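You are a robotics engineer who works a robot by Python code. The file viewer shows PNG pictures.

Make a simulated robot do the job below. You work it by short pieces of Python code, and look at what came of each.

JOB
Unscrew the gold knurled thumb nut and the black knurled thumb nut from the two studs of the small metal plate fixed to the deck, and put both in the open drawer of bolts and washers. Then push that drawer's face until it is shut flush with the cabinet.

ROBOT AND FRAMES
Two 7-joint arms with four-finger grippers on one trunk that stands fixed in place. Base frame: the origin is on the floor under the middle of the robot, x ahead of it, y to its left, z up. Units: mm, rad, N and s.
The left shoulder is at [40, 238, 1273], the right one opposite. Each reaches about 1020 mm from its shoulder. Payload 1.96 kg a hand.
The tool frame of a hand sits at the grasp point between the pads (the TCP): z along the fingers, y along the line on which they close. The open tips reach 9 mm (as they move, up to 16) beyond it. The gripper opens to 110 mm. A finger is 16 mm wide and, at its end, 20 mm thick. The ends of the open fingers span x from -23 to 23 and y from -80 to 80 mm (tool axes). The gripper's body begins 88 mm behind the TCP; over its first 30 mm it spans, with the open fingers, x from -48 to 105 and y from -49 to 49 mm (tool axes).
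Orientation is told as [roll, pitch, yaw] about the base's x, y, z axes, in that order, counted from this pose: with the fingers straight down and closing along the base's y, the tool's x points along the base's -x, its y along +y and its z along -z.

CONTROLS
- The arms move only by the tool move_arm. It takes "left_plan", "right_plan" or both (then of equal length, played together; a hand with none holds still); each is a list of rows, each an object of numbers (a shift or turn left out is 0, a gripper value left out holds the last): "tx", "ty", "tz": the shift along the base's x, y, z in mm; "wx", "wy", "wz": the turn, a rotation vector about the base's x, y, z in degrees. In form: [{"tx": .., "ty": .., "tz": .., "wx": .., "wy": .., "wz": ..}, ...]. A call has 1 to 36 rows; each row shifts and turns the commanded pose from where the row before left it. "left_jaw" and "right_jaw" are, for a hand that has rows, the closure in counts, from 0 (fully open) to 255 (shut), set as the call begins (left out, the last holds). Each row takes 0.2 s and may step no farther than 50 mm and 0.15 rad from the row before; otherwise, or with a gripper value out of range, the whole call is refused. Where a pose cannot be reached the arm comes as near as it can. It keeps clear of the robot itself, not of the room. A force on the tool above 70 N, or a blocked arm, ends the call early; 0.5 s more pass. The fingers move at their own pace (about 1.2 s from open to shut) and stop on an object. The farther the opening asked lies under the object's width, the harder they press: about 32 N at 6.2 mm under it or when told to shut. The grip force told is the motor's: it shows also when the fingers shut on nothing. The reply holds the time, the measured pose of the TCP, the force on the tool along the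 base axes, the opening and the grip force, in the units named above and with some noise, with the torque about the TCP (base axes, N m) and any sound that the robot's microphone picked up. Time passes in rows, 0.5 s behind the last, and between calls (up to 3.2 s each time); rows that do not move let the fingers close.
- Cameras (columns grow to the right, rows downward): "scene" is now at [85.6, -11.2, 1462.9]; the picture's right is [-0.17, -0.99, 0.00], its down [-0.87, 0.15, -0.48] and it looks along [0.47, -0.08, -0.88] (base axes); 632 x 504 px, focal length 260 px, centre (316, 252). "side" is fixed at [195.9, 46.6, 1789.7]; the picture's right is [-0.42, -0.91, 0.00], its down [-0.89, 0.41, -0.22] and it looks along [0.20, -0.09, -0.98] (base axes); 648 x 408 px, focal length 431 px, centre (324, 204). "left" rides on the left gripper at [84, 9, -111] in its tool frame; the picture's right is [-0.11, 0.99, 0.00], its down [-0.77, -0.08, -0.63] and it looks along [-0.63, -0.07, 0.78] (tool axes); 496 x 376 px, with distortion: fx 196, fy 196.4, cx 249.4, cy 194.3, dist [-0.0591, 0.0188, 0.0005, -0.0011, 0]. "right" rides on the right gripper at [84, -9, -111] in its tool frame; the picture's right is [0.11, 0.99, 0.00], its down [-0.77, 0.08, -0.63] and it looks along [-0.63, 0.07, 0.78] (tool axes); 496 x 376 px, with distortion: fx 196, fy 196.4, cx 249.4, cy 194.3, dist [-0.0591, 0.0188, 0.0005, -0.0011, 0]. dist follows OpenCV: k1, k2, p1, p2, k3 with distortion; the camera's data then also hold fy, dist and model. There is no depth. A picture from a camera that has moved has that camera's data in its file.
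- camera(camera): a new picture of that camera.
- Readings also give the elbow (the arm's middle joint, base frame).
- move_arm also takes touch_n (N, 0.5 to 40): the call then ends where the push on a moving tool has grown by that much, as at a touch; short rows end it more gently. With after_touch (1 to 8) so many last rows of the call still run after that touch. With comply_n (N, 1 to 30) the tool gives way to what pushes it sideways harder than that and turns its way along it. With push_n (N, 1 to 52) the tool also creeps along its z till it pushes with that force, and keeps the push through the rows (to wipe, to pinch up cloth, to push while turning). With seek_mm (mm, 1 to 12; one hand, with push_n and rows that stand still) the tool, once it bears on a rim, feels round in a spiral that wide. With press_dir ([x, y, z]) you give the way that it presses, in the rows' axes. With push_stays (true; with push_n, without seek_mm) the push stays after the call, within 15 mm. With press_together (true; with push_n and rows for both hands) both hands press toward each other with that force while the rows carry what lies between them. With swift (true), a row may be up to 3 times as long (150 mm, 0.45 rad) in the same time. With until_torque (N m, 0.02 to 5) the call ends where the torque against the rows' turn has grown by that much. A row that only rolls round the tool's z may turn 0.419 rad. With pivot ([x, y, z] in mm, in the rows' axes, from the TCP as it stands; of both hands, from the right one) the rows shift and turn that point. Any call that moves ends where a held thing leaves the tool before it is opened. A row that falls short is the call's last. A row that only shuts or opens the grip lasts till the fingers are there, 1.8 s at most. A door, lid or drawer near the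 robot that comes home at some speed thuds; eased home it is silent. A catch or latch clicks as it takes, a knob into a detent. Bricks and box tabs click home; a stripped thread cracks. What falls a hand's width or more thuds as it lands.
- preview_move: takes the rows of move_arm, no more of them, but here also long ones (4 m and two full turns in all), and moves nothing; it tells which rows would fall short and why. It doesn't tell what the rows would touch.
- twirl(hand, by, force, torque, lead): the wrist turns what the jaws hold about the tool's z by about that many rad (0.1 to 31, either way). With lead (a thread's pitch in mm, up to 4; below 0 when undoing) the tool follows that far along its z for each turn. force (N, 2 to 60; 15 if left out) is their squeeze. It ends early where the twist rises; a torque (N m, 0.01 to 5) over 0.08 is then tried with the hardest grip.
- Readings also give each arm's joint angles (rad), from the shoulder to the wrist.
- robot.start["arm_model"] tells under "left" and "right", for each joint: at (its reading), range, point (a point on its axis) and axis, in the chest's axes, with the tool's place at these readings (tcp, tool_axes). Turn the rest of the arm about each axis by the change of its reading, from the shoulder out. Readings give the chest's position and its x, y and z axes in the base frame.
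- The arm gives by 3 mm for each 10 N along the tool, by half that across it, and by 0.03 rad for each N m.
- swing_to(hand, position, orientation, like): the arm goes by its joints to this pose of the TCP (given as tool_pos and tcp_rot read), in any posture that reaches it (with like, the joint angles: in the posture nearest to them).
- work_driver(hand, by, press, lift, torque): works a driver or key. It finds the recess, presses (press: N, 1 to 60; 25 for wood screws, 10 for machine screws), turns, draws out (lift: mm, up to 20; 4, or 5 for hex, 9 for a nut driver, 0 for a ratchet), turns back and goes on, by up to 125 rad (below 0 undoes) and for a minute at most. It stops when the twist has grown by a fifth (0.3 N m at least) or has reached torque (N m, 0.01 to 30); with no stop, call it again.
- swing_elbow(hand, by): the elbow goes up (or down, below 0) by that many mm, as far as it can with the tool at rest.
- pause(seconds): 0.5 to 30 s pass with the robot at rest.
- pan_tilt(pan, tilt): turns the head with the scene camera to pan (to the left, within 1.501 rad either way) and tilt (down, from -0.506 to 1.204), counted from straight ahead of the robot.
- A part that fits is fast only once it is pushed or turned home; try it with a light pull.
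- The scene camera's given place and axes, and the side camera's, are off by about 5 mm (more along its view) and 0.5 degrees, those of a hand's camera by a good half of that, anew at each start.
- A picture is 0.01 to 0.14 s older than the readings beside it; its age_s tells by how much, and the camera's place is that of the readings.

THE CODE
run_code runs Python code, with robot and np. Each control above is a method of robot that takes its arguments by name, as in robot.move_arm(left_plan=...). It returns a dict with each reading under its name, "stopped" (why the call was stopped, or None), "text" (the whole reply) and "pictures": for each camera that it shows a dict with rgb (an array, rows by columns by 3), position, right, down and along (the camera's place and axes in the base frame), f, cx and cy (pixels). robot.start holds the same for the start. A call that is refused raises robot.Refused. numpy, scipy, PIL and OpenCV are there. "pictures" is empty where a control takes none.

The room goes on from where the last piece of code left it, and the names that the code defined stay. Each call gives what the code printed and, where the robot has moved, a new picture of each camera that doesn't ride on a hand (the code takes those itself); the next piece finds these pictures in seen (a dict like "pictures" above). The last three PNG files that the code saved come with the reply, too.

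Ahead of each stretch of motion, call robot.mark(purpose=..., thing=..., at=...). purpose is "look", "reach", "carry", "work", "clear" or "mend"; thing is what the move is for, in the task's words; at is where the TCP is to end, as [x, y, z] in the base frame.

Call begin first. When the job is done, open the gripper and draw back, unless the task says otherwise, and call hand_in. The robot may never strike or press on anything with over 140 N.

Request:
begin()

```text
The code runs in /workdir/runs/start0.
time: 0.0
left_tool_pos: [742.6, 134.3, 1033.6]
left_tcp_rot: [0.0, 0.0, -0.234]
left_force: [-0.5, 0.3, -0.3]
left_moment: [0.02, -0.01, -0.01]
left_grip_width: 110.2
left_grip_force: 0.0
left_joint angles: [1.379, 0.288, -1.182, 1.077, 2.028, -2.211, 1.271]
left_elbow: [467.8, 335.4, 1203.7]
right_tool_pos: [449.7, -275.6, 1057.3]
right_tcp_rot: [0.0, 0.0, -0.236]
right_force: [-0.1, 0.4, 0.0]
right_moment: [-0.01, 0.01, -0.01]
right_grip_width: 109.7
right_grip_force: 0.1
right_joint angles: [1.567, 0.993, -1.529, 2.239, -2.187, 1.957, -2.297]
right_elbow: [308.2, -591.5, 1275.1]
chest position: [0.3, -0.9, 1272.9]
chest axes: [[1.0, 0.0, 0.0], [0.0, 1.0, 0.0], [0.0, 0.0, 1.0]]
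head pan, tilt: [-0.169, 1.073]
at 0 s; pictures: scene, side
```

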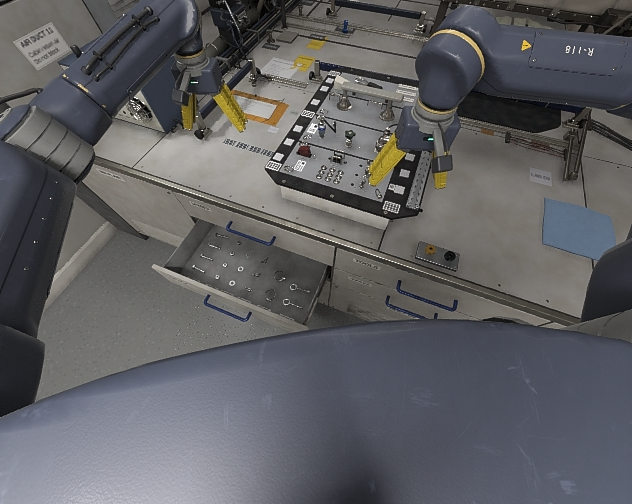

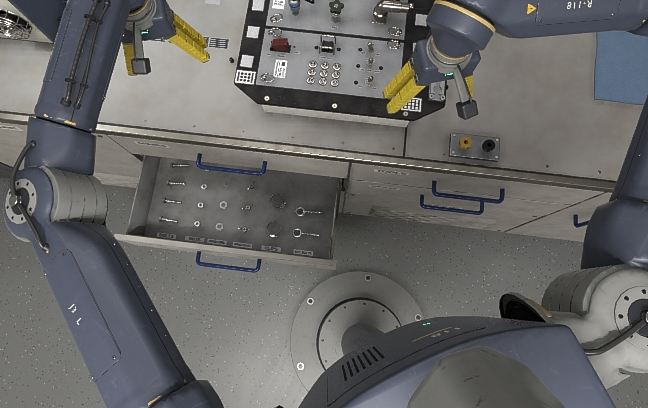

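```python
import numpy as np, cv2
from PIL import Image
S=robot.start
print(S.keys())
print(S['arm_model'])
P=S['pictures']
for k,v in P.items():
    print(k,{a:b for a,b in v.items() if a!='rgb'})
def crop(pic,x0,y0,x1,y1,s,name):
    im=Image.fromarray(np.asarray(pic['rgb']).astype(np.uint8)).crop((x0,y0,x1,y1)).resize(((x1-x0)*s,(y1-y0)*s),Image.BICUBIC)
    im.save(name)
crop(P['side'],420,110,520,180,10,'a.png')
crop(P['scene'],400,220,480,290,12,'b.png')
r=robot.camera(camera='right')
print(r.keys()); print(r['text'])
R0=r['pictures']['right']
crop(R0,0,0,496,376,2,'c.png')
print({a:b for a,b in R0.items() if a!='rgb'})
```

```text
dict_keys(['stopped', 'text', 'time', 'left_tool_pos', 'left_tcp_rot', 'left_force', 'left_moment', 'left_grip_width', 'left_grip_force', 'left_joint angles', 'left_elbow', 'right_tool_pos', 'right_tcp_rot', 'right_force', 'right_moment', 'right_grip_width', 'right_grip_force', 'right_joint angles', 'right_elbow', 'chest position', 'chest axes', 'head pan, tilt', 'pictures', 'arm_model'])
{'left': {'at': [1.37916, 0.2878, -1.18159, 1.07757, 2.0286, -2.21081, 1.27043], 'range': [[-1.15192, 2.96706], [-0.40143, 2.56563], [-2.56563, 2.56563], [0.03491, 2.51327], [-2.86234, 2.86234], [-2.86234, 2.86234], [-3.00197, 3.00197]], 'point': [[40.0, 161.1, 0.0], [40.0, 238.3, 0.0], [165.0, 276.0, -24.2], [467.5, 334.6, -70.1], [570.7, 285.6, -58.8], [742.7, 134.5, -12.6], [742.7, 134.5, -67.6]], 'axis': [[0.0, -1.0, 0.0], [0.1904, 0.0, 0.9817], [-0.9413, -0.2839, 0.1826], [-0.0704, -0.3639, -0.9288], [-0.7364, 0.647, -0.1977], [-0.864, -0.0576, 0.5002], [0.0, 0.0001, 1.0]], 'slides': [False, False, False, False, False, False, False], 'tcp': [742.7, 134.5, -240.4], 'tool_axes': [[-0.9728, 0.2317, 0.0], [0.2317, 0.9728, -0.0001], [0.0, -0.0001, -1.0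]]}, 'right': {'at': [1.56713, 0.99397, -1.52873, 2.23996, -2.18602, 1.95564, -2.29755], 'range': [[-1.15192, 2.96706], [-0.40143, 2.56563], [-2.56563, 2.56563], [0.03491, 2.51327], [-2.86234, 2.86234], [-2.86234, 2.86234], [-3.00197, 3.00197]], 'point': [[40.0, -161.1, 0.0], [40.0, -238.3, 0.0], [112.4, -349.6, -0.3], [309.0, -591.2, 0.4], [375.4, -497.7, 4.6], [449.9, -276.4, 12.1], [449.8, -276.4, -42.9]], 'axis': [[0.0, -1.0, 0.0], [-0.0036, 0.0, -1.0], [0.5454, -0.8382, -0.002], [-0.0315, -0.0229, 0.9992], [0.3187, 0.9473, 0.0318], [-0.4947, 0.7112, -0.4995], [-0.0005, 0.0006, -1.0]], 'slides': [False, False, False, False, False, False, False], 'tcp': [449.8, -276.2, -215.8], 'tool_axes': [[-0.9722, 0.2341, 0.0006], [0.2341, 0.9722, 0.0005], [-0.0005, 0.0006, -1.0]]}}
scene {'position': array([  85.6,  -11.2, 1462.9]), 'right': array([-0.1682, -0.9857,  0.    ]), 'down': array([-0.8665,  0.1479, -0.4767]), 'along': array([ 0.4699, -0.0802, -0.8791]), 'f': 259.8, 'cx': 316.0, 'cy': 252.0, 'age_s': 0.095}
right {'position': array([ 365.6, -266. , 1168.5]), 'right': array([0.1296, 0.9916, 0.0028]), 'down': array([ 0.7699, -0.1024,  0.6298]), 'along': array([ 0.6248, -0.0795, -0.7767]), 'f': 196.0, 'cx': 249.4, 'cy': 194.3, 'fy': 196.4, 'dist': array([-0.0591,  0.0188,  0.0005, -0.0011,  0.    ]), 'model': 'radial', 'age_s': 0.102}
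left {'position': array([ 662.6,  163.1, 1144.3]), 'right': array([3.326e-01, 9.431e-01, 2.000e-04]), 'down': array([ 0.7329, -0.2586,  0.6292]), 'along': array([ 0.5936, -0.2091, -0.7772]), 'f': 196.0, 'cx': 249.4, 'cy': 194.3, 'fy': 196.4, 'dist': array([-0.0591,  0.0188,  0.0005, -0.0011,  0.    ]), 'model': 'radial', 'age_s': 0.097}
side {'position': array([ 195.9,   46.6, 1789.7]), 'right': array([-0.4189, -0.908 ,  0.    ]), 'down': array([-0.8865,  0.4089, -0.2165]), 'along': array([ 0.1966, -0.0907, -0.9763]), 'f': 431.4, 'cx': 324.0, 'cy': 204.0, 'age_s': 0.079}
dict_keys(['stopped', 'text', 'taken', 'pictures'])
taken
{'position': array([ 365.6, -266. , 1168.5]), 'right': array([0.1296, 0.9916, 0.0028]), 'down': array([ 0.7699, -0.1024,  0.6298]), 'along': array([ 0.6248, -0.0795, -0.7767]), 'f': 196.0, 'cx': 249.4, 'cy': 194.3, 'fy': 196.4, 'dist': array([-0.0591,  0.0188,  0.0005, -0.0011,  0.    ]), 'model': 'radial', 'age_s': 0.102}
at 0 s; pictures: a.png, b.png, c.png
```

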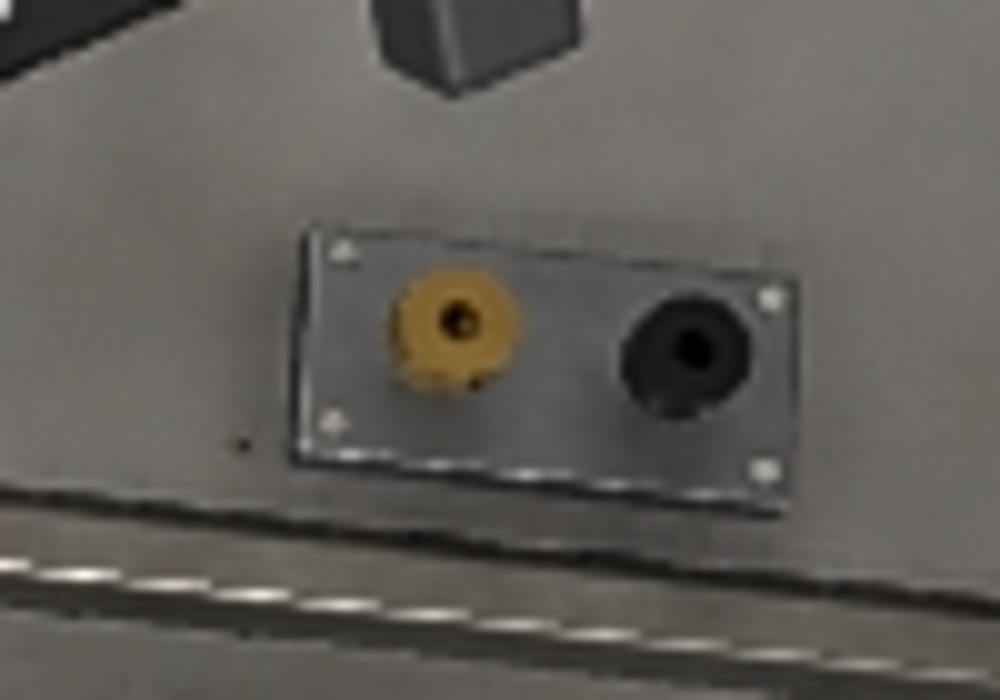

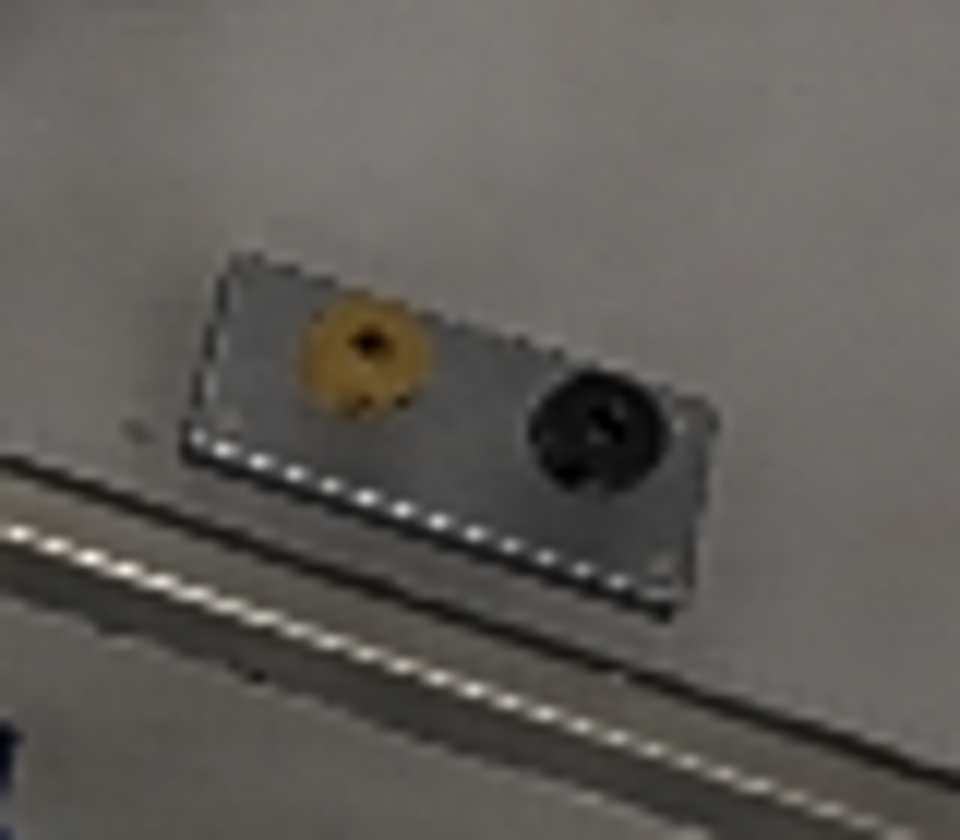

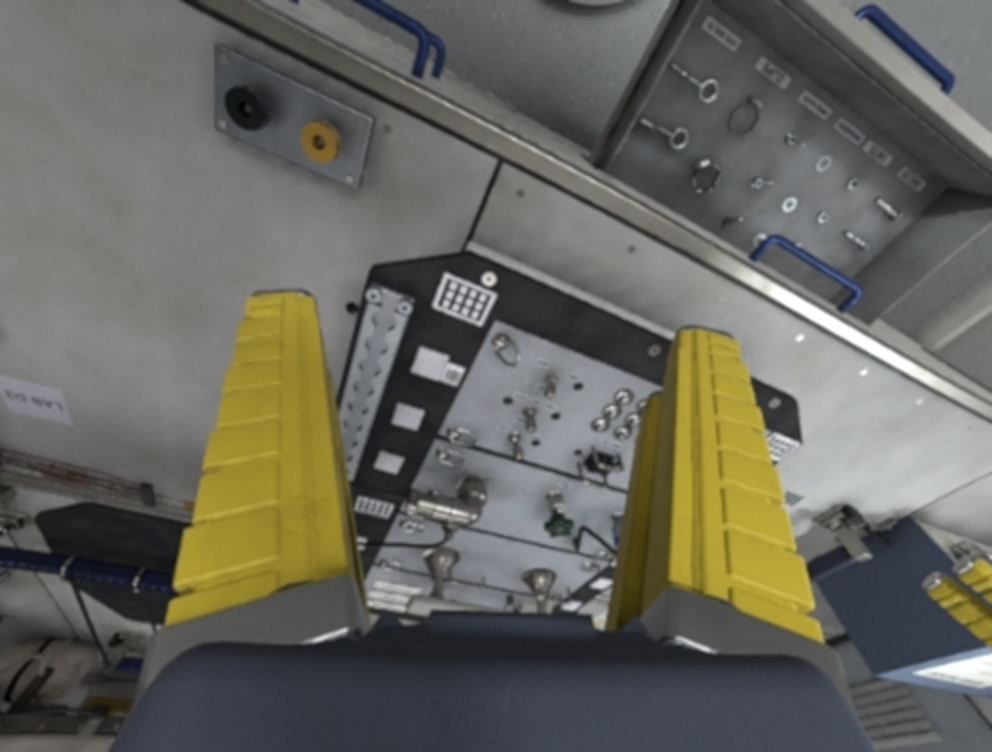

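```python
def ray(pic,u,v):
    if 'dist' in pic:
        K=np.array([[pic['f'],0,pic['cx']],[0,pic['fy'],pic['cy']],[0,0,1]])
        x,y=cv2.undistortPointsIter(np.array([[[u,v]]],float),K,np.array(pic['dist']),None,None,(3,100,1e-9))[0,0]
    else:
        x,y=(u-pic['cx'])/pic['f'],(v-pic['cy'])/pic['f']
    d=np.array(pic['along'])+x*np.array(pic['right'])+y*np.array(pic['down'])
    return np.array(pic['position'],float),d/np.linalg.norm(d)
def proj(pic,p):
    q=np.array(p,float)-pic['position']
    c=np.array([q@pic['right'],q@pic['down'],q@pic['along']])
    if 'dist' in pic:
        K=np.array([[pic['f'],0,pic['cx']],[0,pic['fy'],pic['cy']],[0,0,1]])
        return cv2.projectPoints(c.reshape(1,1,3),np.zeros(3),np.zeros(3),K,np.array(pic['dist']))[0][0,0]
    return np.array([pic['cx']+pic['f']*c[0]/c[2],pic['cy']+pic['f']*c[1]/c[2]])
def tri(*obs):
    A=np.zeros((3,3));b=np.zeros(3);rs=[]
    for pic,u,v in obs:
        o,d=ray(pic,u,v);M=np.eye(3)-np.outer(d,d);A+=M;b+=M@o;rs.append((o,M))
    p=np.linalg.solve(A,b)
    return p.round(1),[round(float(np.linalg.norm(M@(p-o))),1) for o,M in rs]
def onz(pic,u,v,z):
    o,d=ray(pic,u,v);return (o+d*(z-o[2])/d[2]).round(1)
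crop(R0,90,10,210,110,9,'a.png')
crop(P['side'],100,130,370,290,5,'b.png')
crop(P['scene'],140,195,350,340,6,'c.png')
```

```text
at 0 s; pictures: a.png, b.png, c.png
```

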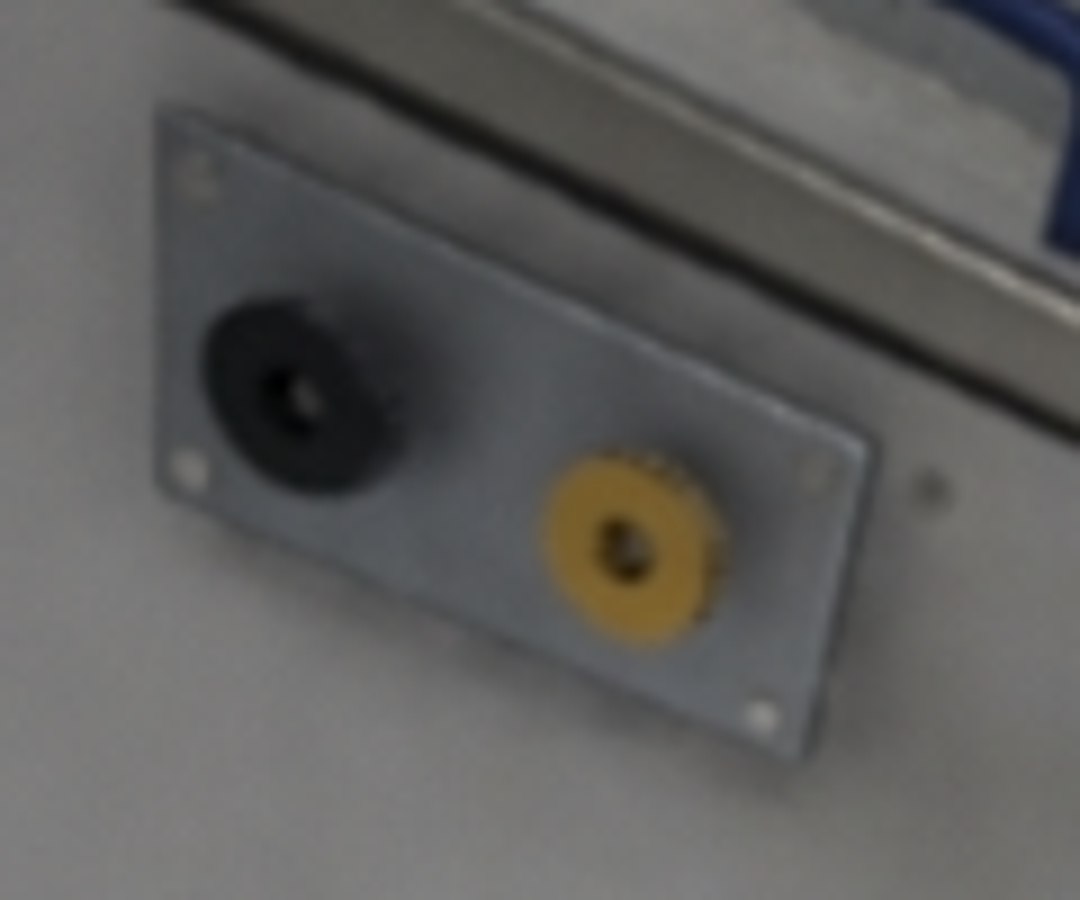

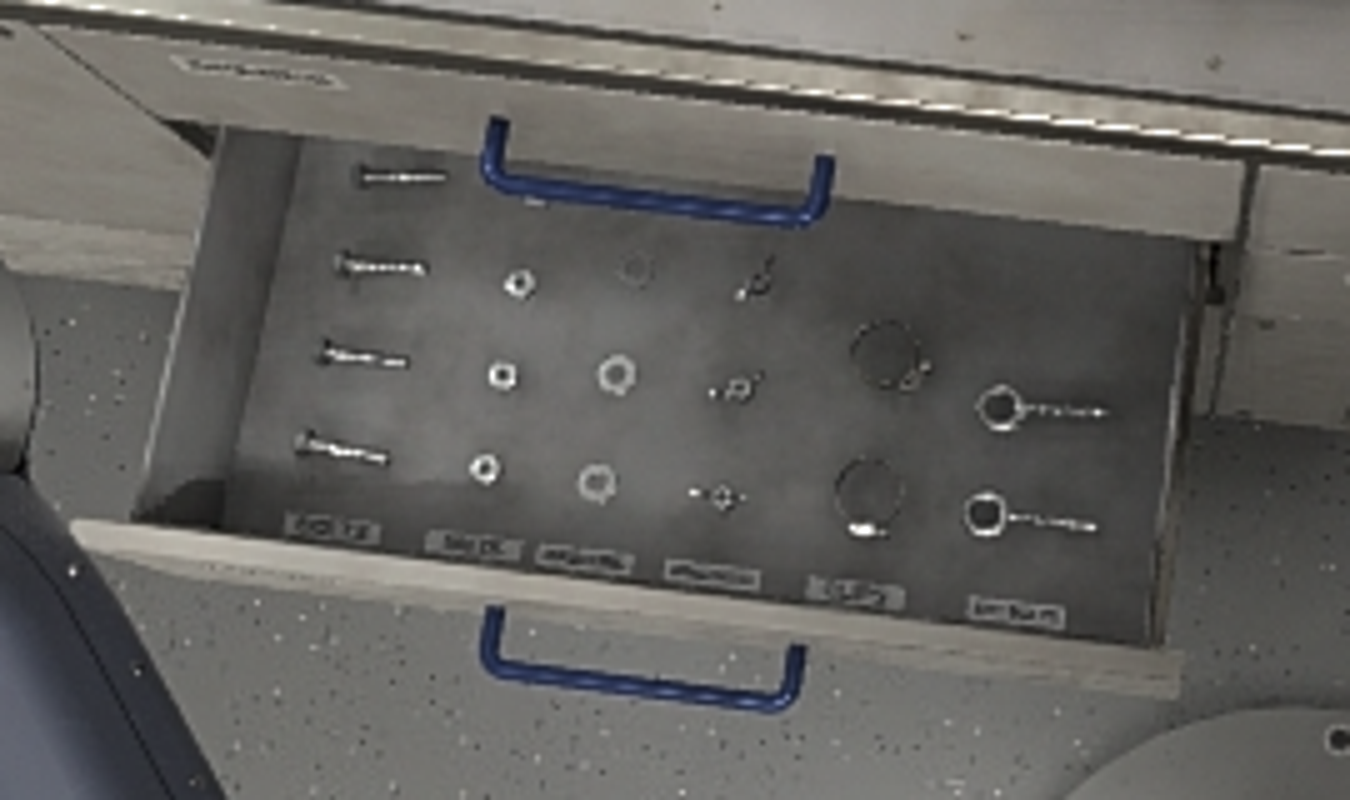

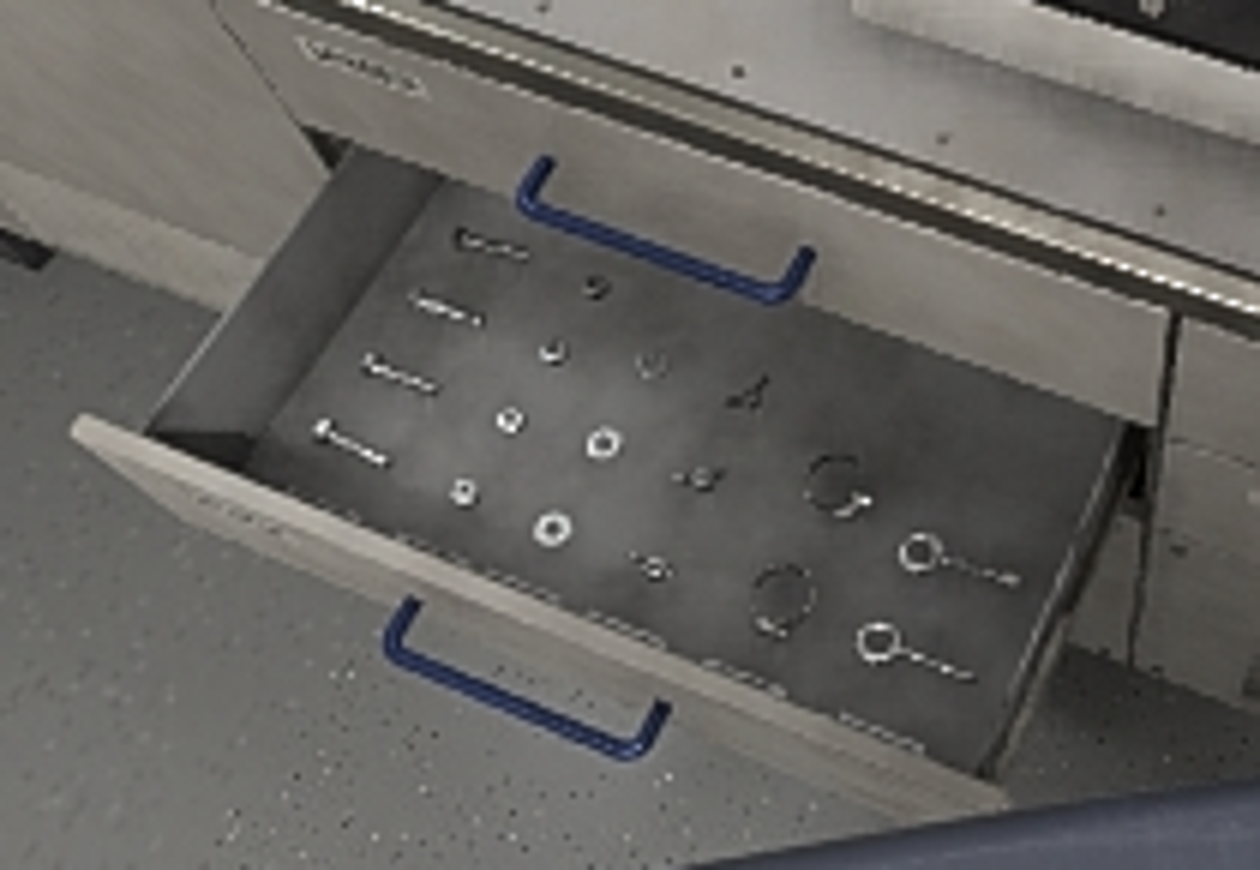

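```python
SC,SD=P['scene'],P['side']
L0=P['left']
def sd(X,Y):return (SD,420+X/10,110+Y/10)
def sc(X,Y):return (SC,400+X/12,220+Y/12)
def rh(X,Y):return (R0,90+X/9-.5,10+Y/9-.5)
pts={'gold':(sd(460,320),sc(368,343),rh(622,550)),
'black':(sd(695,347),sc(605,422),rh(290,402)),
'scr far left':(sd(343,250),rh(762,716)),
'scr far right':(sd(770,297),sc(682,428),rh(190,468)),
'scr near left':(sd(335,421),sc(228,420),rh(815,472)),
'scr near right':(sd(765,469),sc(660,565),rh(198,175)),
'deck spot':(sd(242,443),sc(138,432),rh(932,488)),
}
for k,o in pts.items(): print(k,tri(*o))
def sd2(X,Y):return (SD,100+X/5,130+Y/5)
def sc2(X,Y):return (SC,140+X/6,195+Y/6)
def r2(X,Y):return (R0,X/2-.5,Y/2-.5)
pts={'eye1':(sd2(1000,408),sc2(919,551),r2(679,138)),
'eye2':(sd2(986,513),sc2(878,641),r2(708,90)),
'washer':(sd2(617,374),sc2(603,442),r2(789,204)),
'washer2':(sd2(597,482),sc2(552,528),r2(824,163)),
'face top left':(sd2(72,530),sc2(76,425)),
'face top right':(sd2(1182,660),sc2(1008,797)),
'handle L root':(sd2(494,610),sc2(413,601),),
'handle R root':(sd2(796,650),sc2(661,707)),
'handle L corner':(sd2(492,662),sc2(394,650),r2(948,80)),
'handle R corner':(sd2(785,702),sc2(632,750),r2(870,11)),
'up handle L root':(sd2(499,120),sc2(545,160)),
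'up handle R root':(sd2(825,158),sc2(806,252)),
'up handle L corner':(sd2(495,180),sc2(526,205),r2(857,290)),
'up handle R corner':(sd2(812,218),sc2(780,295),r2(773,240)),
'upper face lower right':(sd2(1233,240),sc2(1158,427)),
'upper face lower left':(sd2(160,118),sc2(300,125)),
'side wall L front':(sd2(133,517),sc2(148,430)),
'side wall L back':(sd2(223,128),sc2(352,145)),
'side wall R front':(sd2(1152,645),sc2(983,770)),
'side wall R back':(sd2(1198,242),sc2(1124,423)),
}
for k,o in pts.items(): print(k,tri(*o))
crop(L0,0,0,496,376,2,'a.png')
crop(R0,280,0,496,190,5,'b.png')
crop(SC,0,0,632,400,2,'c.png')
```

```text
gold (array([ 387.6, -408.4,  812.9]), [7.5, 10.9, 4.3])
black (array([ 358.2, -455.6,  813. ]), [7.8, 10.7, 3.7])
scr far left (array([ 409.4, -386.1,  842.2]), [0.4, 0.4])
scr far right (array([ 364.9, -492. ,  787.3]), [8.0, 11.6, 4.9])
scr near left (array([ 381.6, -377.4,  793.8]), [7.6, 10.4, 3.6])
scr near right (array([ 326.7, -463.3,  797.4]), [8.3, 10.7, 3.3])
deck spot (array([ 388.1, -360.4,  780.6]), [7.0, 9.7, 4.0])
eye1 (array([472.4,   7.8, 464.2]), [5.8, 9.3, 4.2])
eye2 (array([415. ,  42.6, 463.7]), [5.6, 9.1, 4.4])
washer (array([595.3, 218.9, 456.1]), [5.9, 8.6, 3.6])
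washer2 (array([535.1, 255.4, 458.4]), [5.7, 8.1, 3.5])
face top left (array([593.2, 506.5, 601.1]), [4.9, 4.9])
face top right (array([270.2, -20.9, 624.2]), [4.4, 4.4])
handle L root (array([466.4, 321.4, 545.6]), [4.1, 4.1])
handle R root (array([370.5, 171.4, 558.9]), [4.4, 4.4])
handle L corner (array([443.5, 339.9, 516.7]), [5.1, 6.0, 5.8])
handle R corner (array([353.5, 193.2, 528.3]), [5.2, 6.4, 1.6])
up handle L root (array([681. , 196.1, 684.1]), [6.9, 6.9])
up handle R root (array([588.3,  45.6, 684.2]), [7.1, 7.1])
up handle L corner (array([658.6, 212.2, 666.4]), [6.0, 6.5, 2.5])
up handle R corner (array([567.2,  64.3, 670.9]), [5.9, 6.8, 1.0])
upper face lower right (array([ 474.3, -146.3,  610.6]), [6.4, 6.4])
upper face lower left (array([800.6, 383.4, 602. ]), [5.9, 5.9])
side wall L front (array([598.1, 482.1, 570.2]), [2.0, 2.0])
side wall L back (array([786.3, 354.1, 590.1]), [4.4, 4.4])
side wall R front (array([283.5,  -9.5, 635.7]), [3.9, 3.9])
side wall R back (array([ 481.8, -127.5,  608.2]), [7.1, 7.1])
at 0 s; pictures: a.png, b.png, c.png
```

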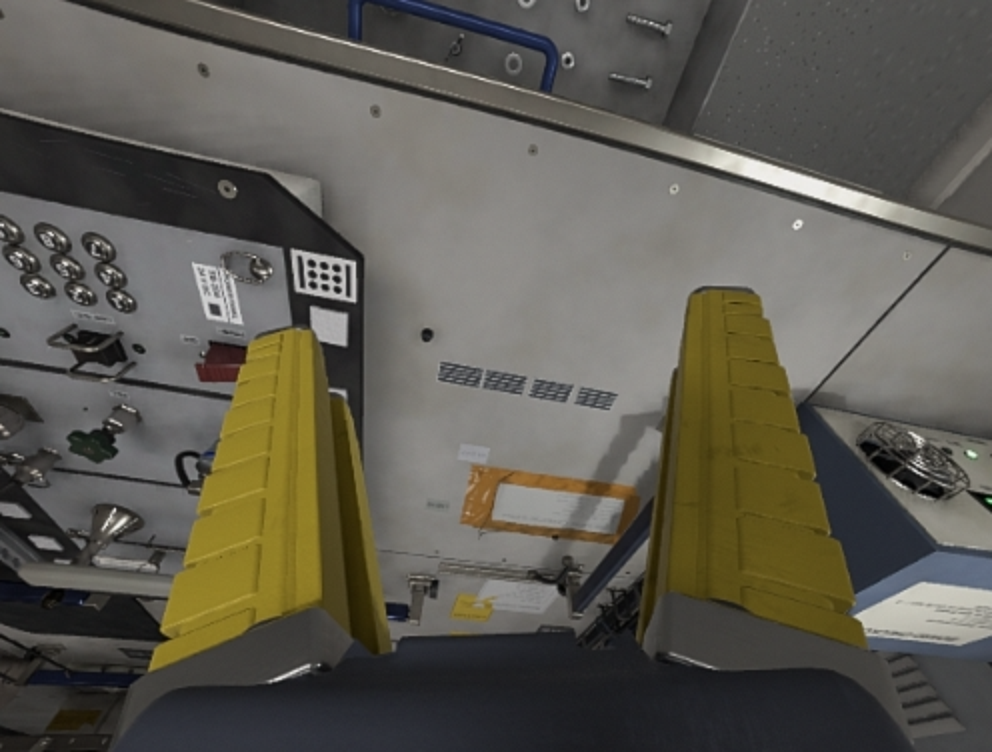

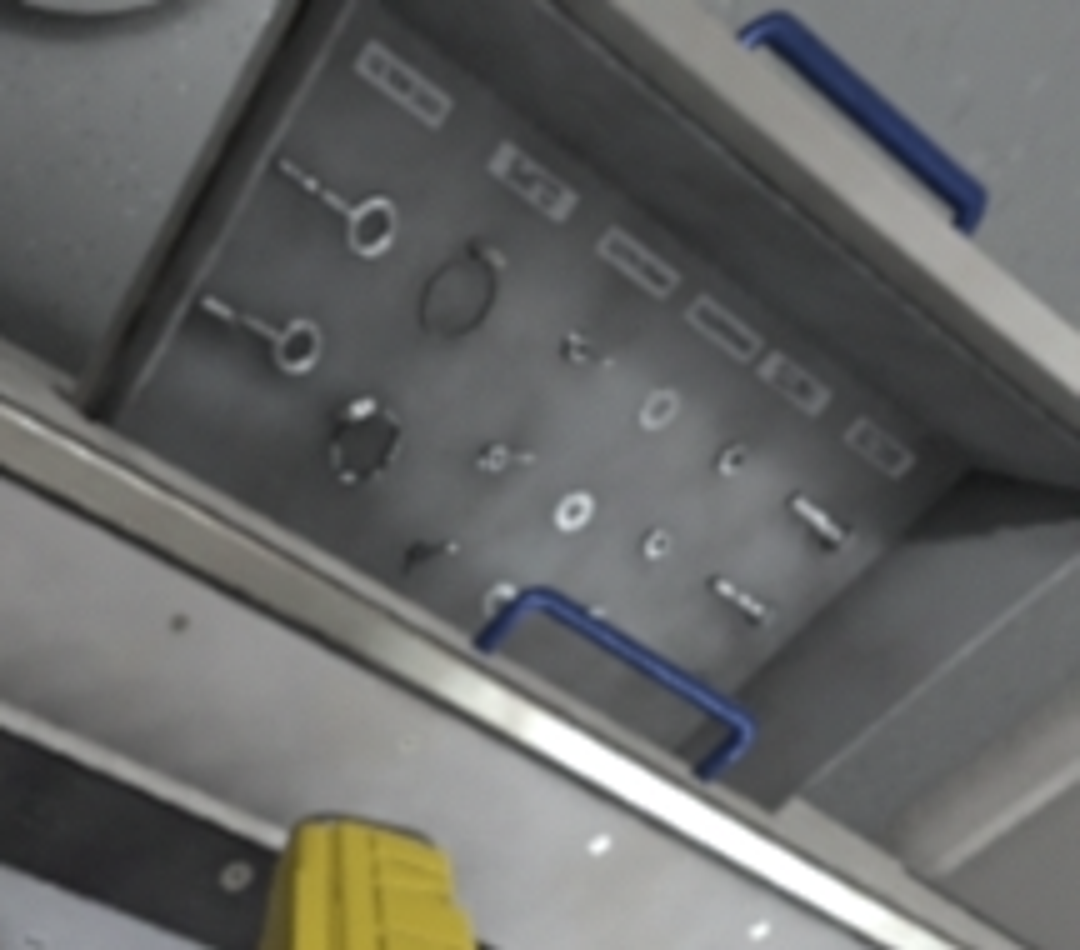

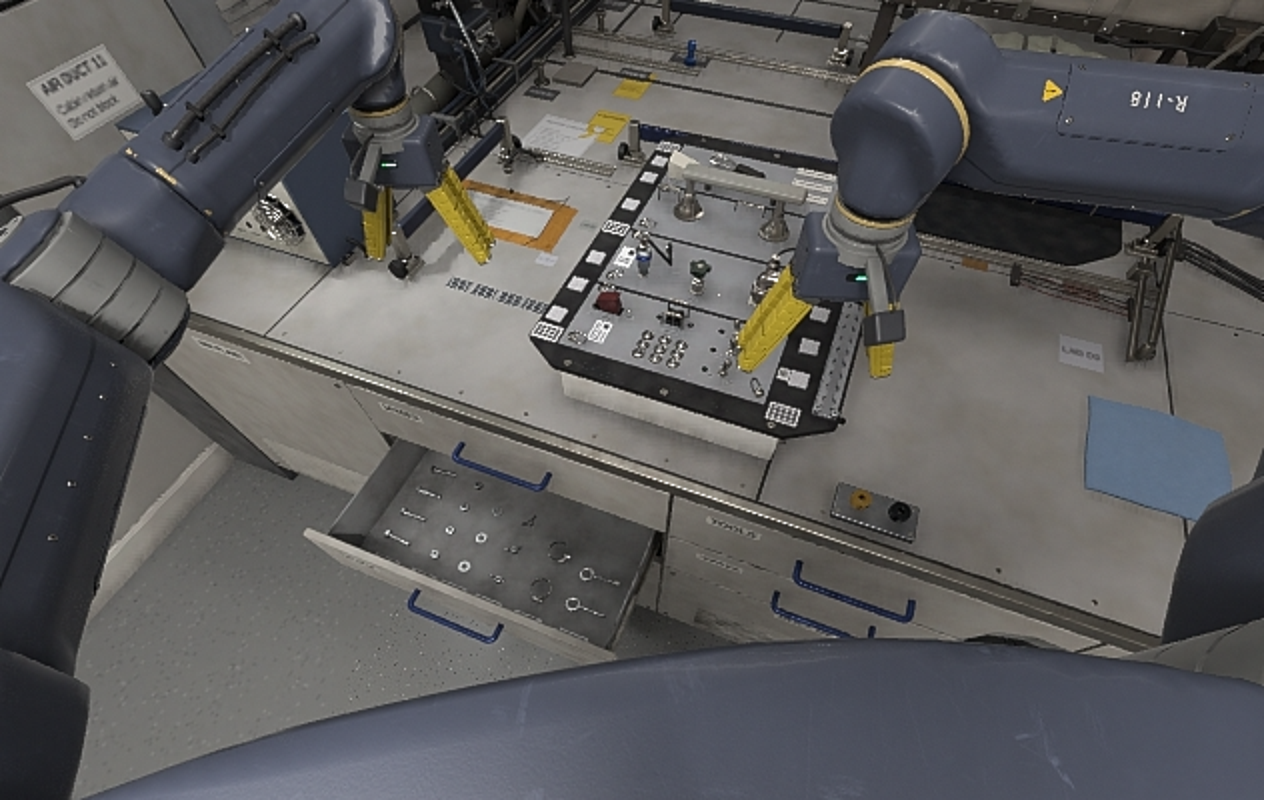

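```python
def l2(X,Y):return (L0,X/2-.5,Y/2-.5)
for o in [l2(203,70),l2(375,111),l2(532,150),l2(674,189),l2(797,224),l2(906,256),l2(427,335)]: print('L',onz(*o,790))
for o in [r2(520,193),r2(631,249),r2(723,298),r2(799,338),r2(864,372),r2(919,401),r2(352,307)]: print('R',onz(*o,790))
for o in [sd2(1214,62),sd2(965,37),sd2(717,7)]: print('SD',onz(*o,790))
for o in [sc2(1160,211),sc2(943,139),sc2(738,72),sc2(544,7)]: print('SC',onz(*o,790))
crop(SD,100,0,330,150,6,'a.png')
crop(SD,320,0,550,170,6,'b.png')
crop(SC,160,90,460,260,5,'c.png')
```

```text
L [583.3 -35.  790. ]
L [647.8  69.  790. ]
L [712.5 172.7 790. ]
L [778.2 277.4 790. ]
L [842.5 381.2 790. ]
L [907.9 485.3 790. ]
L [838.5  20.3 790. ]
R [ 448.6 -257.5  790. ]
R [ 512.2 -154.9  790. ]
R [576.9 -52.2 790. ]
R [639.5  49.5 790. ]
R [701.9 151.8 790. ]
R [763.4 251.4 790. ]
R [ 536.6 -446.7  790. ]
SD [ 518.3 -152.9  790. ]
SD [581.4 -47.3 790. ]
SD [646.9  57.4 790. ]
SC [ 511.9 -138.2  790. ]
SC [575.6 -34.3 790. ]
SC [638.3  69.3 790. ]
SC [701.9 172.3 790. ]
at 0 s; pictures: a.png, b.png, c.png
```

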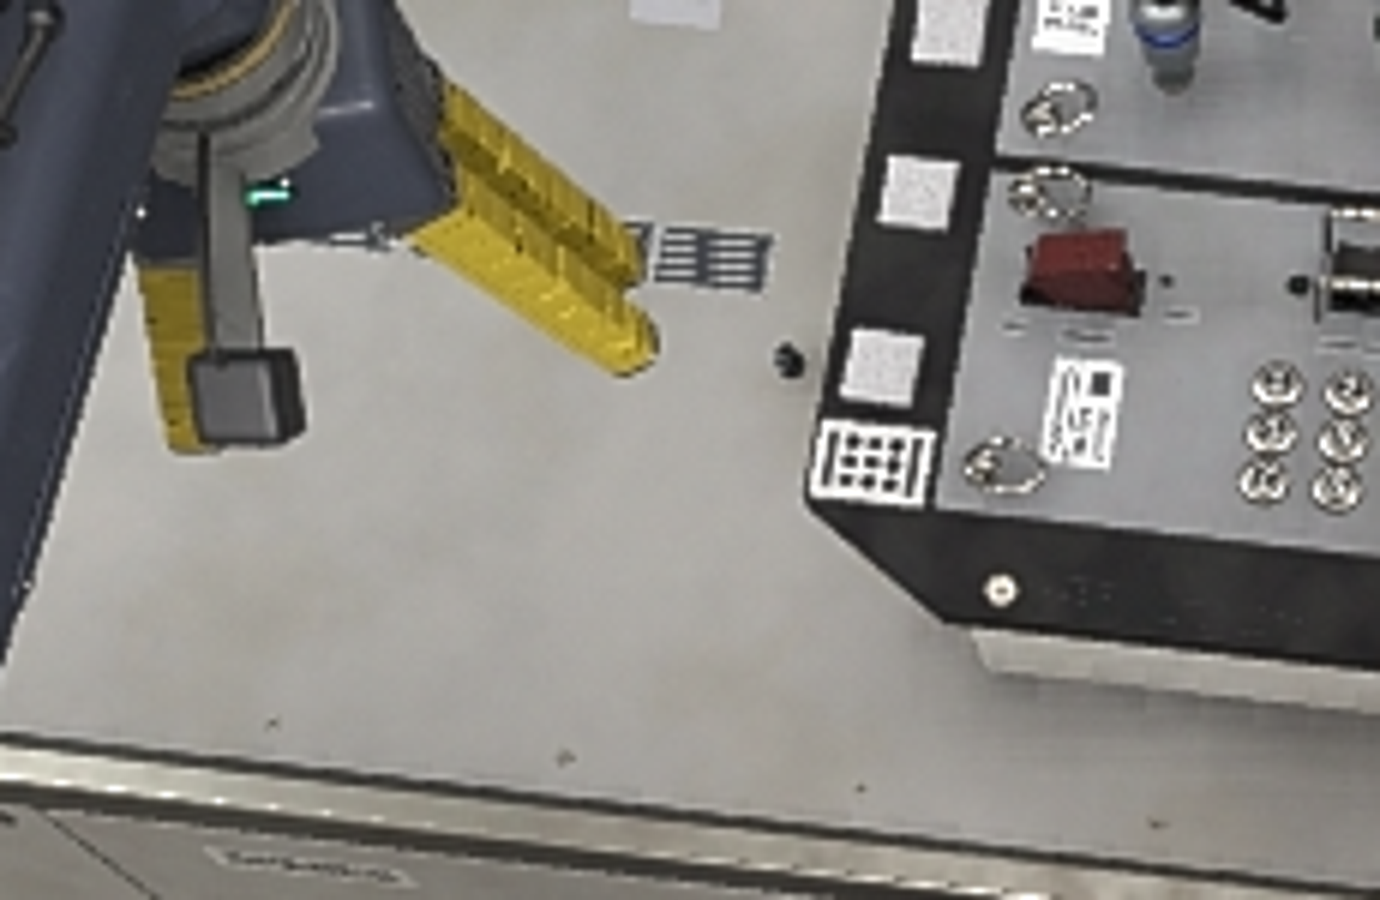

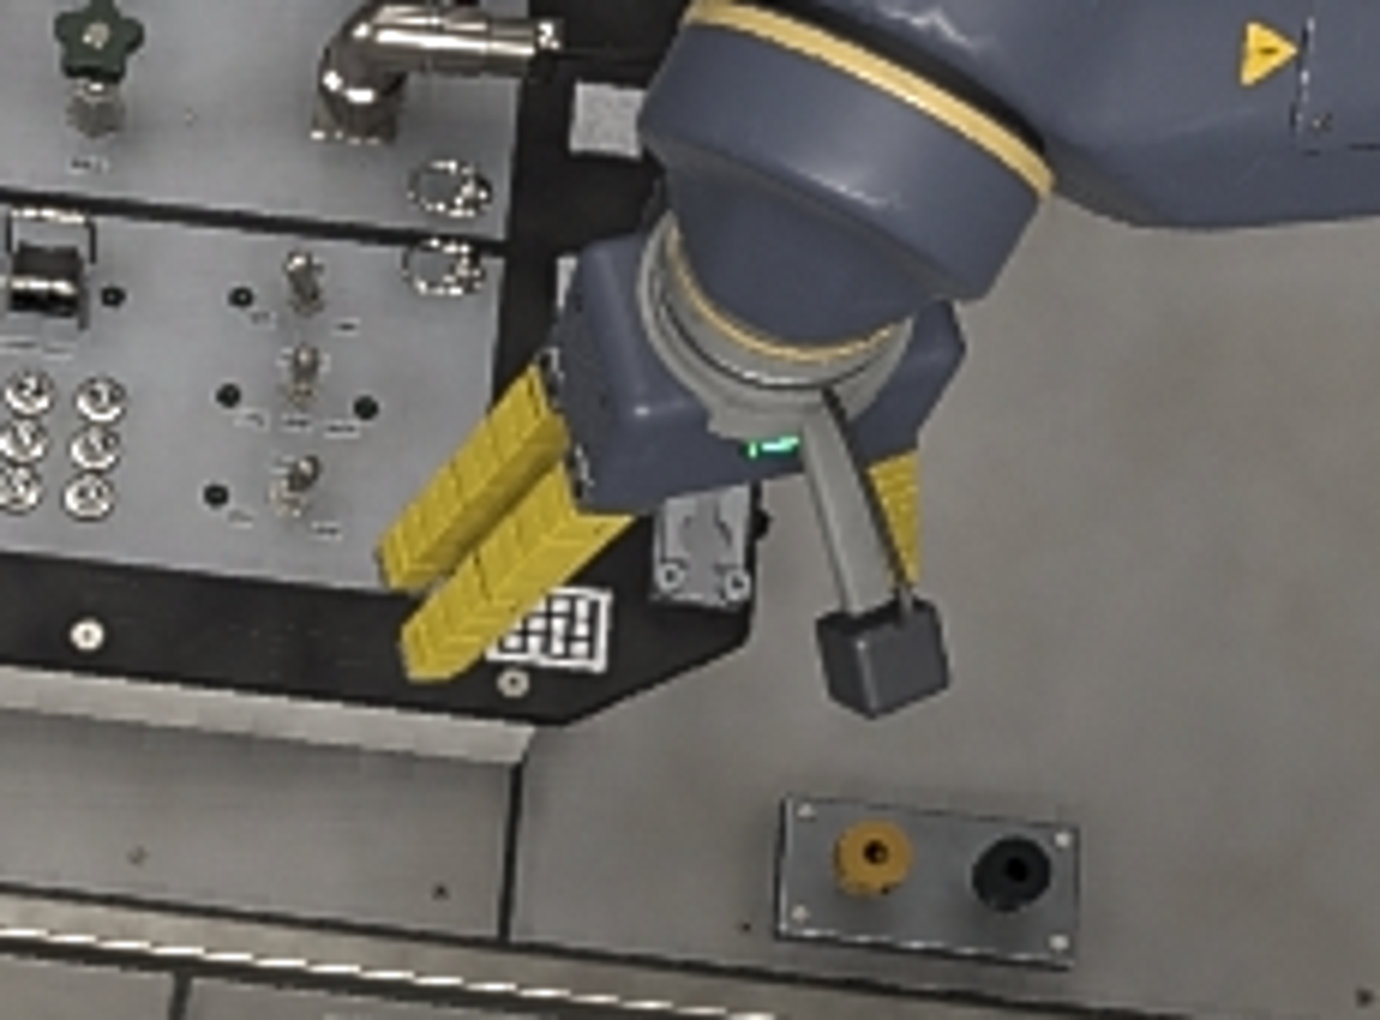

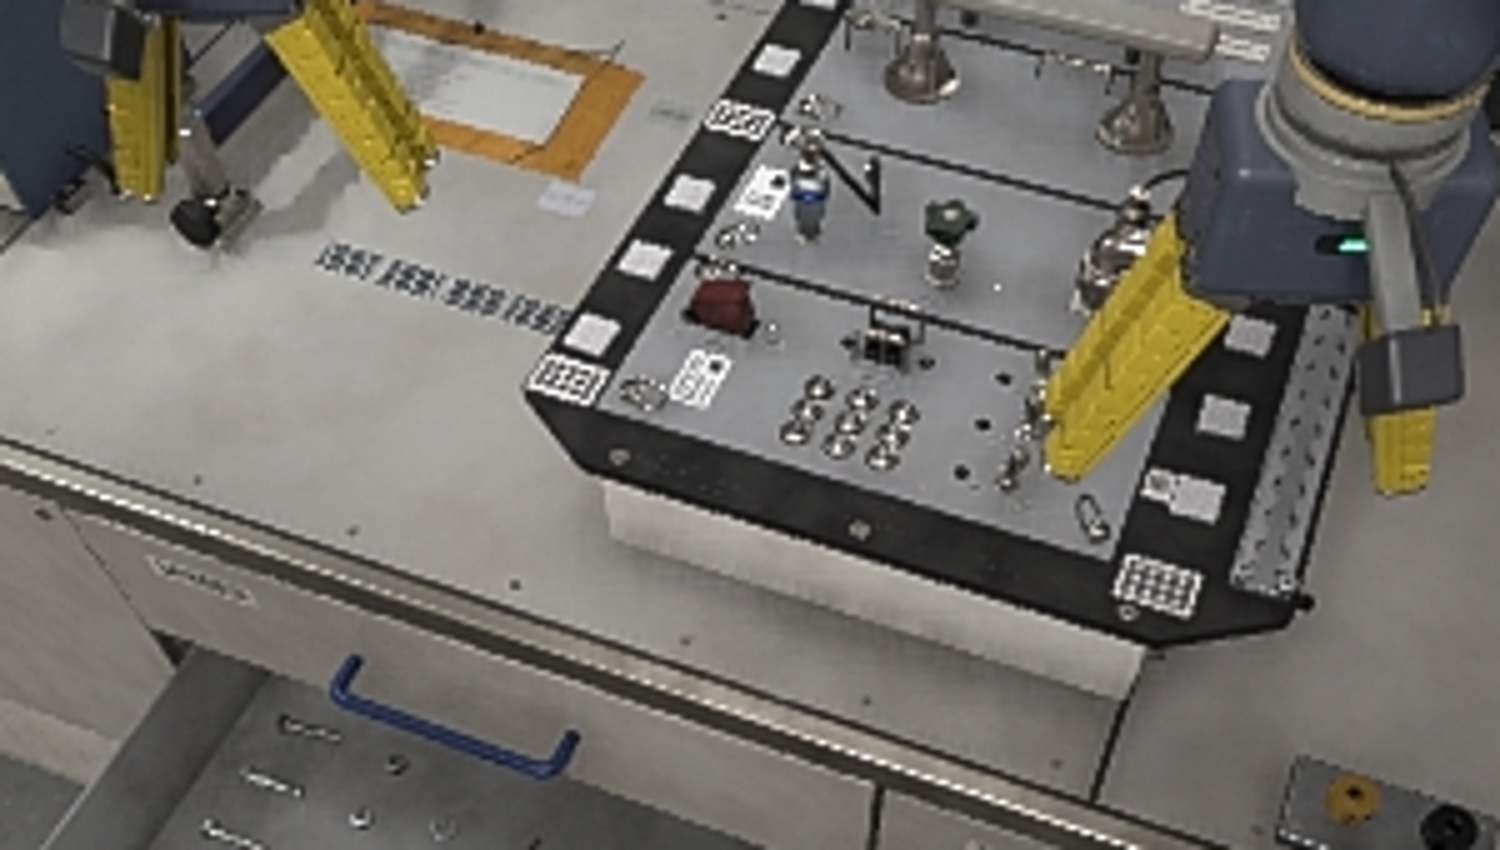

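```python
from scipy.optimize import least_squares
from scipy.spatial.transform import Rotation as Ro
def sdA(X,Y):return (SD,100+X/6,Y/6)
def sdB(X,Y):return (SD,320+X/6,Y/6)
def scC(X,Y):return (SC,160+X/5,90+Y/5)
OBS={'gold':(sd(460,320),sc(368,343),rh(622,550)),
'black':(sd(695,347),sc(605,422),rh(290,402)),
'p_fl':(sd(343,250),rh(762,716)),
'p_fr':(sd(770,297),sc(682,428),rh(190,468)),
'p_nl':(sd(335,421),sc(228,420),rh(815,472)),
'p_nr':(sd(765,469),sc(660,565),rh(198,175)),
'd_0':(sd(242,443),sc(138,432),rh(932,488)),
'd_1':(sdB(440,891),scC(1057,764),r2(520,193)),
'd_2':(sdB(137,855),sc2(1160,211),r2(631,249)),
'd_3':(sdA(1157,824),sc2(943,139),r2(723,298),l2(203,70)),
'd_4':(sdA(861,788),sc2(738,72),r2(799,338),l2(375,111)),
'd_5':(sdA(565,757),sc2(544,7),r2(864,372),l2(532,150)),
'd_6':(sdA(272,722),scC(198,481),r2(919,401),l2(674,189)),
'hole':(sdA(790,360),l2(427,335)),
'b_1':(sdA(1001,590),scC(619,457),l2(227,188),r2(774,403)),
'b_2':(sdB(87,634),scC(860,528),r2(654,351)),
'b_3':(sdB(513,682),scC(1128,611),r2(489,278)),
'tagL':(sdA(871,463),scC(568,377),l2(325,276)),
'tagR':(scC(1158,585),r2(465,299)),
'led':(sdB(216,495),scC(961,472),r2(578,386)),
'f_eye1':(sd2(1000,408),sc2(919,551),r2(679,138)),
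'f_eye2':(sd2(986,513),sc2(878,641),r2(708,90)),
'f_washer':(sd2(617,374),sc2(603,442),r2(789,204)),
'f_washer2':(sd2(597,482),sc2(552,528),r2(824,163)),
'f_washer3':(sd2(636,269),sc2(651,362),l2(513,63)),
'f_nut':(sd2(519,283),sc2(553,351),l2(568,60)),
}
for k in pts: 
    if k not in('eye1','eye2','washer','washer2'): OBS[k]=pts[k]
CAMS=[SC,SD,R0,L0]
def adj(pic,d):
    q=dict(pic);Rm=Ro.from_rotvec(d[3:]).as_matrix()
    q['position']=np.array(pic['position'])+d[:3]
    for a in('right','down','along'):q[a]=Rm@np.array(pic[a])
    return q
names=list(OBS)
def ci(p):return [i for i,c in enumerate(CAMS) if c is p][0]
def res(x):
    cs=[adj(c,x[6*i:6*i+6]) for i,c in enumerate(CAMS)]
    r=[]
    for i in range(4):
        sp,sr=(4,0.007) if i<2 else (2,0.004)
        r+=list(x[6*i:6*i+3]/sp)+list(x[6*i+3:6*i+6]/sr)
    X=x[24:].reshape(-1,3)
    for n,p in zip(names,X):
        w=0.35 if (' ' not in n) else 1.2
        for pic,u,v in OBS[n]: r+=list((proj(cs[ci(pic)],p)-[u,v])/w)
    for pre,s in(('d_',.3),('p_',.3),('f_',3)):
        z=np.array([p[2] for n,p in zip(names,X) if n.startswith(pre)]);r+=list((z-z.mean())/s)
    return np.array(r)
x0=np.r_[np.zeros(24),np.concatenate([tri(*OBS[n])[0] for n in names])]
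sol=least_squares(res,x0,x_scale=np.r_[np.tile([1,1,1,.002,.002,.002],4),np.ones(len(x0)-24)],loss='soft_l1')
print(sol.cost,len(sol.fun)-len(x0))
print(sol.x[:24].reshape(4,6).round(4))
PT=dict(zip(names,sol.x[24:].reshape(-1,3)))
SCa,SDa,R0a,L0a=[adj(c,sol.x[6*i:6*i+6]) for i,c in enumerate(CAMS)]
e=PT['d_6']-PT['d_0'];e[2]=0;print(np.linalg.norm(e)/6);e/=np.linalg.norm(e)
nrm=np.array([e[1],-e[0],0]);print(e,nrm,np.degrees(np.arctan2(nrm[1],nrm[0])))
for n in names:print(n,PT[n].round(1),'n,e=',round(PT[n]@nrm,1),round(PT[n]@e,1))
```

```text
22.564540445318105 123
[[-1.61790e+00 -1.74070e+00  1.17056e+01 -1.00000e-04  5.50000e-03
  -7.10000e-03]
 [-3.14130e+00  1.07330e+00 -1.61210e+00  7.00000e-03 -1.50000e-03
  -1.40000e-03]
 [ 3.03500e-01  1.79170e+00  1.38770e+00  7.20000e-03 -1.20000e-03
   9.00000e-04]
 [ 7.38300e-01 -1.48960e+00 -3.31560e+00 -1.80000e-03 -1.00000e-03
   2.90000e-03]]
124.67885222591515
[0.52734879 0.8496489  0.        ] [ 0.8496489  -0.52734879  0.        ] -31.826497450321927
gold [ 385.3 -407.3  812.5] n,e= 542.1 -142.8
black [ 356.3 -456.   809.5] n,e= 543.2 -199.6
p_fl [ 417.3 -399.7  792.1] n,e= 565.3 -119.6
p_fr [ 362.3 -488.1  792.1] n,e= 565.2 -223.7
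p_nl [ 379.7 -376.2  792.1] n,e= 521.0 -119.4
p_nr [ 324.5 -464.3  792.1] n,e= 520.6 -223.4
d_0 [ 385.8 -358.5  780.9] n,e= 516.9 -101.1
d_1 [ 451.6 -252.6  780.9] n,e= 516.9 23.6
d_2 [ 517.6 -146.7  780.9] n,e= 517.1 148.3
d_3 [583.6 -40.6 780.9] n,e= 517.2 273.3
d_4 [649.   65.1 780.9] n,e= 517.0 397.6
d_5 [714.2 171.  780.9] n,e= 516.6 522.0
d_6 [780.3 277.1 780.8] n,e= 516.9 647.0
hole [841.8  17.2 783.4] n,e= 706.1 458.5
b_1 [655.8 -16.1 878.7] n,e= 565.7 332.2
b_2 [ 574.9 -148.7  878.9] n,e= 566.9 176.9
b_3 [ 488.5 -285.5  879.3] n,e= 565.6 15.0
tagL [726.2   8.5 879. ] n,e= 612.5 390.2
tagR [ 501.8 -306.9  882.2] n,e= 588.2 3.9
led [ 605.2 -217.3  880.2] n,e= 628.8 134.5
f_eye1 [470.8  12.1 465.7] n,e= 393.7 258.5
f_eye2 [413.4  47.1 465.3] n,e= 326.4 258.0
f_washer [592.9 221.7 463.4] n,e= 386.8 501.0
f_washer2 [533.4 258.9 464.3] n,e= 316.7 501.2
f_washer3 [650.5 184.8 465.3] n,e= 455.3 500.1
f_nut [671.9 255.6 466.6] n,e= 436.1 571.5
face top left [600.6 517.8 588. ] n,e= 237.3 756.7
face top right [273.2 -19.  581.8] n,e= 242.1 127.9
handle L root [474.1 333.4 519.5] n,e= 227.0 533.3
handle R root [377.  180.8 522.8] n,e= 225.0 352.4
handle L corner [441.7 343.7 523.3] n,e= 194.0 525.0
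handle R corner [353.1 198.4 529.8] n,e= 195.4 354.8
up handle L root [685.9 199.6 676.7] n,e= 477.5 531.3
up handle R root [591.9  47.5 675.2] n,e= 477.9 352.5
up handle L corner [655.9 213.8 673.7] n,e= 444.5 527.5
up handle R corner [565.   66.5 676.8] n,e= 445.0 354.4
upper face lower right [ 476.2 -146.6  597. ] n,e= 481.9 126.6
upper face lower left [809.5 390.5 590.7] n,e= 481.9 758.7
side wall L front [606.9 495.6 551.9] n,e= 254.3 741.1
side wall L back [795.2 361.6 577.6] n,e= 484.9 726.5
side wall R front [286.6  -7.  597.8] n,e= 247.2 145.2
side wall R back [ 484.5 -127.9  592.9] n,e= 479.1 146.9
at 0 s; pictures: none, as the robot has not moved
```

```python
ADJ={id(SC):SCa,id(SD):SDa,id(R0):R0a,id(L0):L0a}
def A(o):return (ADJ[id(o[0])],o[1],o[2])
def triA(*os):return tri(*[A(o) for o in os])
def ne(p):return np.round([p@nrm,p@e,p[2]],1)
def NE(n_,e_,z):return n_*nrm+e_*e+np.array([0,0,z])
g=PT['gold']
for nme,o in {'c1':(sdB(567,722),r2(470,253),scC(1160,648)),'c2':(sdB(748,640),r2(371,267),scC(1290,622)),'t1':(sdB(670,574),r2(405,308)),'t2':(sdB(735,583),r2(374,295))}.items():
    p,rr=triA(*o);print(nme,p,rr,ne(p),'dist',np.linalg.norm((p-g)[:2]).round(1),np.degrees(np.arctan2(*(p-g)[1::-1])).round())
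for c,z,pp in(('gold',811,[(543,520),(600,455),(660,478),(708,560),(695,625),(645,648),(580,610)]),('black',811,[(200,370),(250,300),(330,340),(385,440),(325,497),(240,455)])):
    Q=np.array([onz(*A(rh(*p)),z) for p in pp])[:,:2]
    s=least_squares(lambda x:np.linalg.norm(Q-x[:2],axis=1)-x[2],[*Q.mean(0),14]);print(c,s.x.round(1),s.fun.round(1))
# deck edge
for o in (sdB(300,925),sdB(300,965),sdB(300,992)): print(ne(onz(*A(o),781)),ne(onz(*A(o),750)))
for o in (l2(500,110),l2(500,82)): print(ne(onz(*A(o),781)))
r=robot.preview_move(right_plan=[dict(tx=385-449.7,ty=-407+275.6,tz=870-1057.3,wz=-60)])
print(r)
crop(SC,385,95,475,200,10,'a.png')
```

```text
c1 [ 468.2 -298.9  871.3] [0.4, 1.8, 1.8] [555.4  -7.1 871.3] dist 136.4 53.0
c2 [ 467.5 -374.8  876.7] [0.3, 0.3, 0.3] [594.9 -71.9 876.7] dist 88.4 22.0
t1 [ 498.5 -353.6  891.8] [0.2, 0.2] [610.  -37.6 891.8] dist 125.3 25.0
t2 [ 486.8 -376.4  886.4] [0.2, 0.2] [612.1 -63.1 886.4] dist 106.1 17.0
gold [ 386.1 -407.3   14.5] [ 0.   0.4 -0.2 -0.4  0.2  0.5 -0.6]
black [ 356.6 -455.    14. ] [ 0.4  0.2 -0.9  1.  -0.5 -0.2]
[495.6  79.4 781. ] [506.5  77.5 750. ]
[478.5  77.7 781. ] [489.   75.7 750. ]
[467.1  76.5 781. ] [477.1  74.5 750. ]
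[496.1 491.1 781. ]
[479.1 487.2 781. ]
{'stopped': None, 'text': 'every row is in reach', 'every row is in reach': '', 'pictures': {}}
at 0 s; pictures: scene, side, a.png
```

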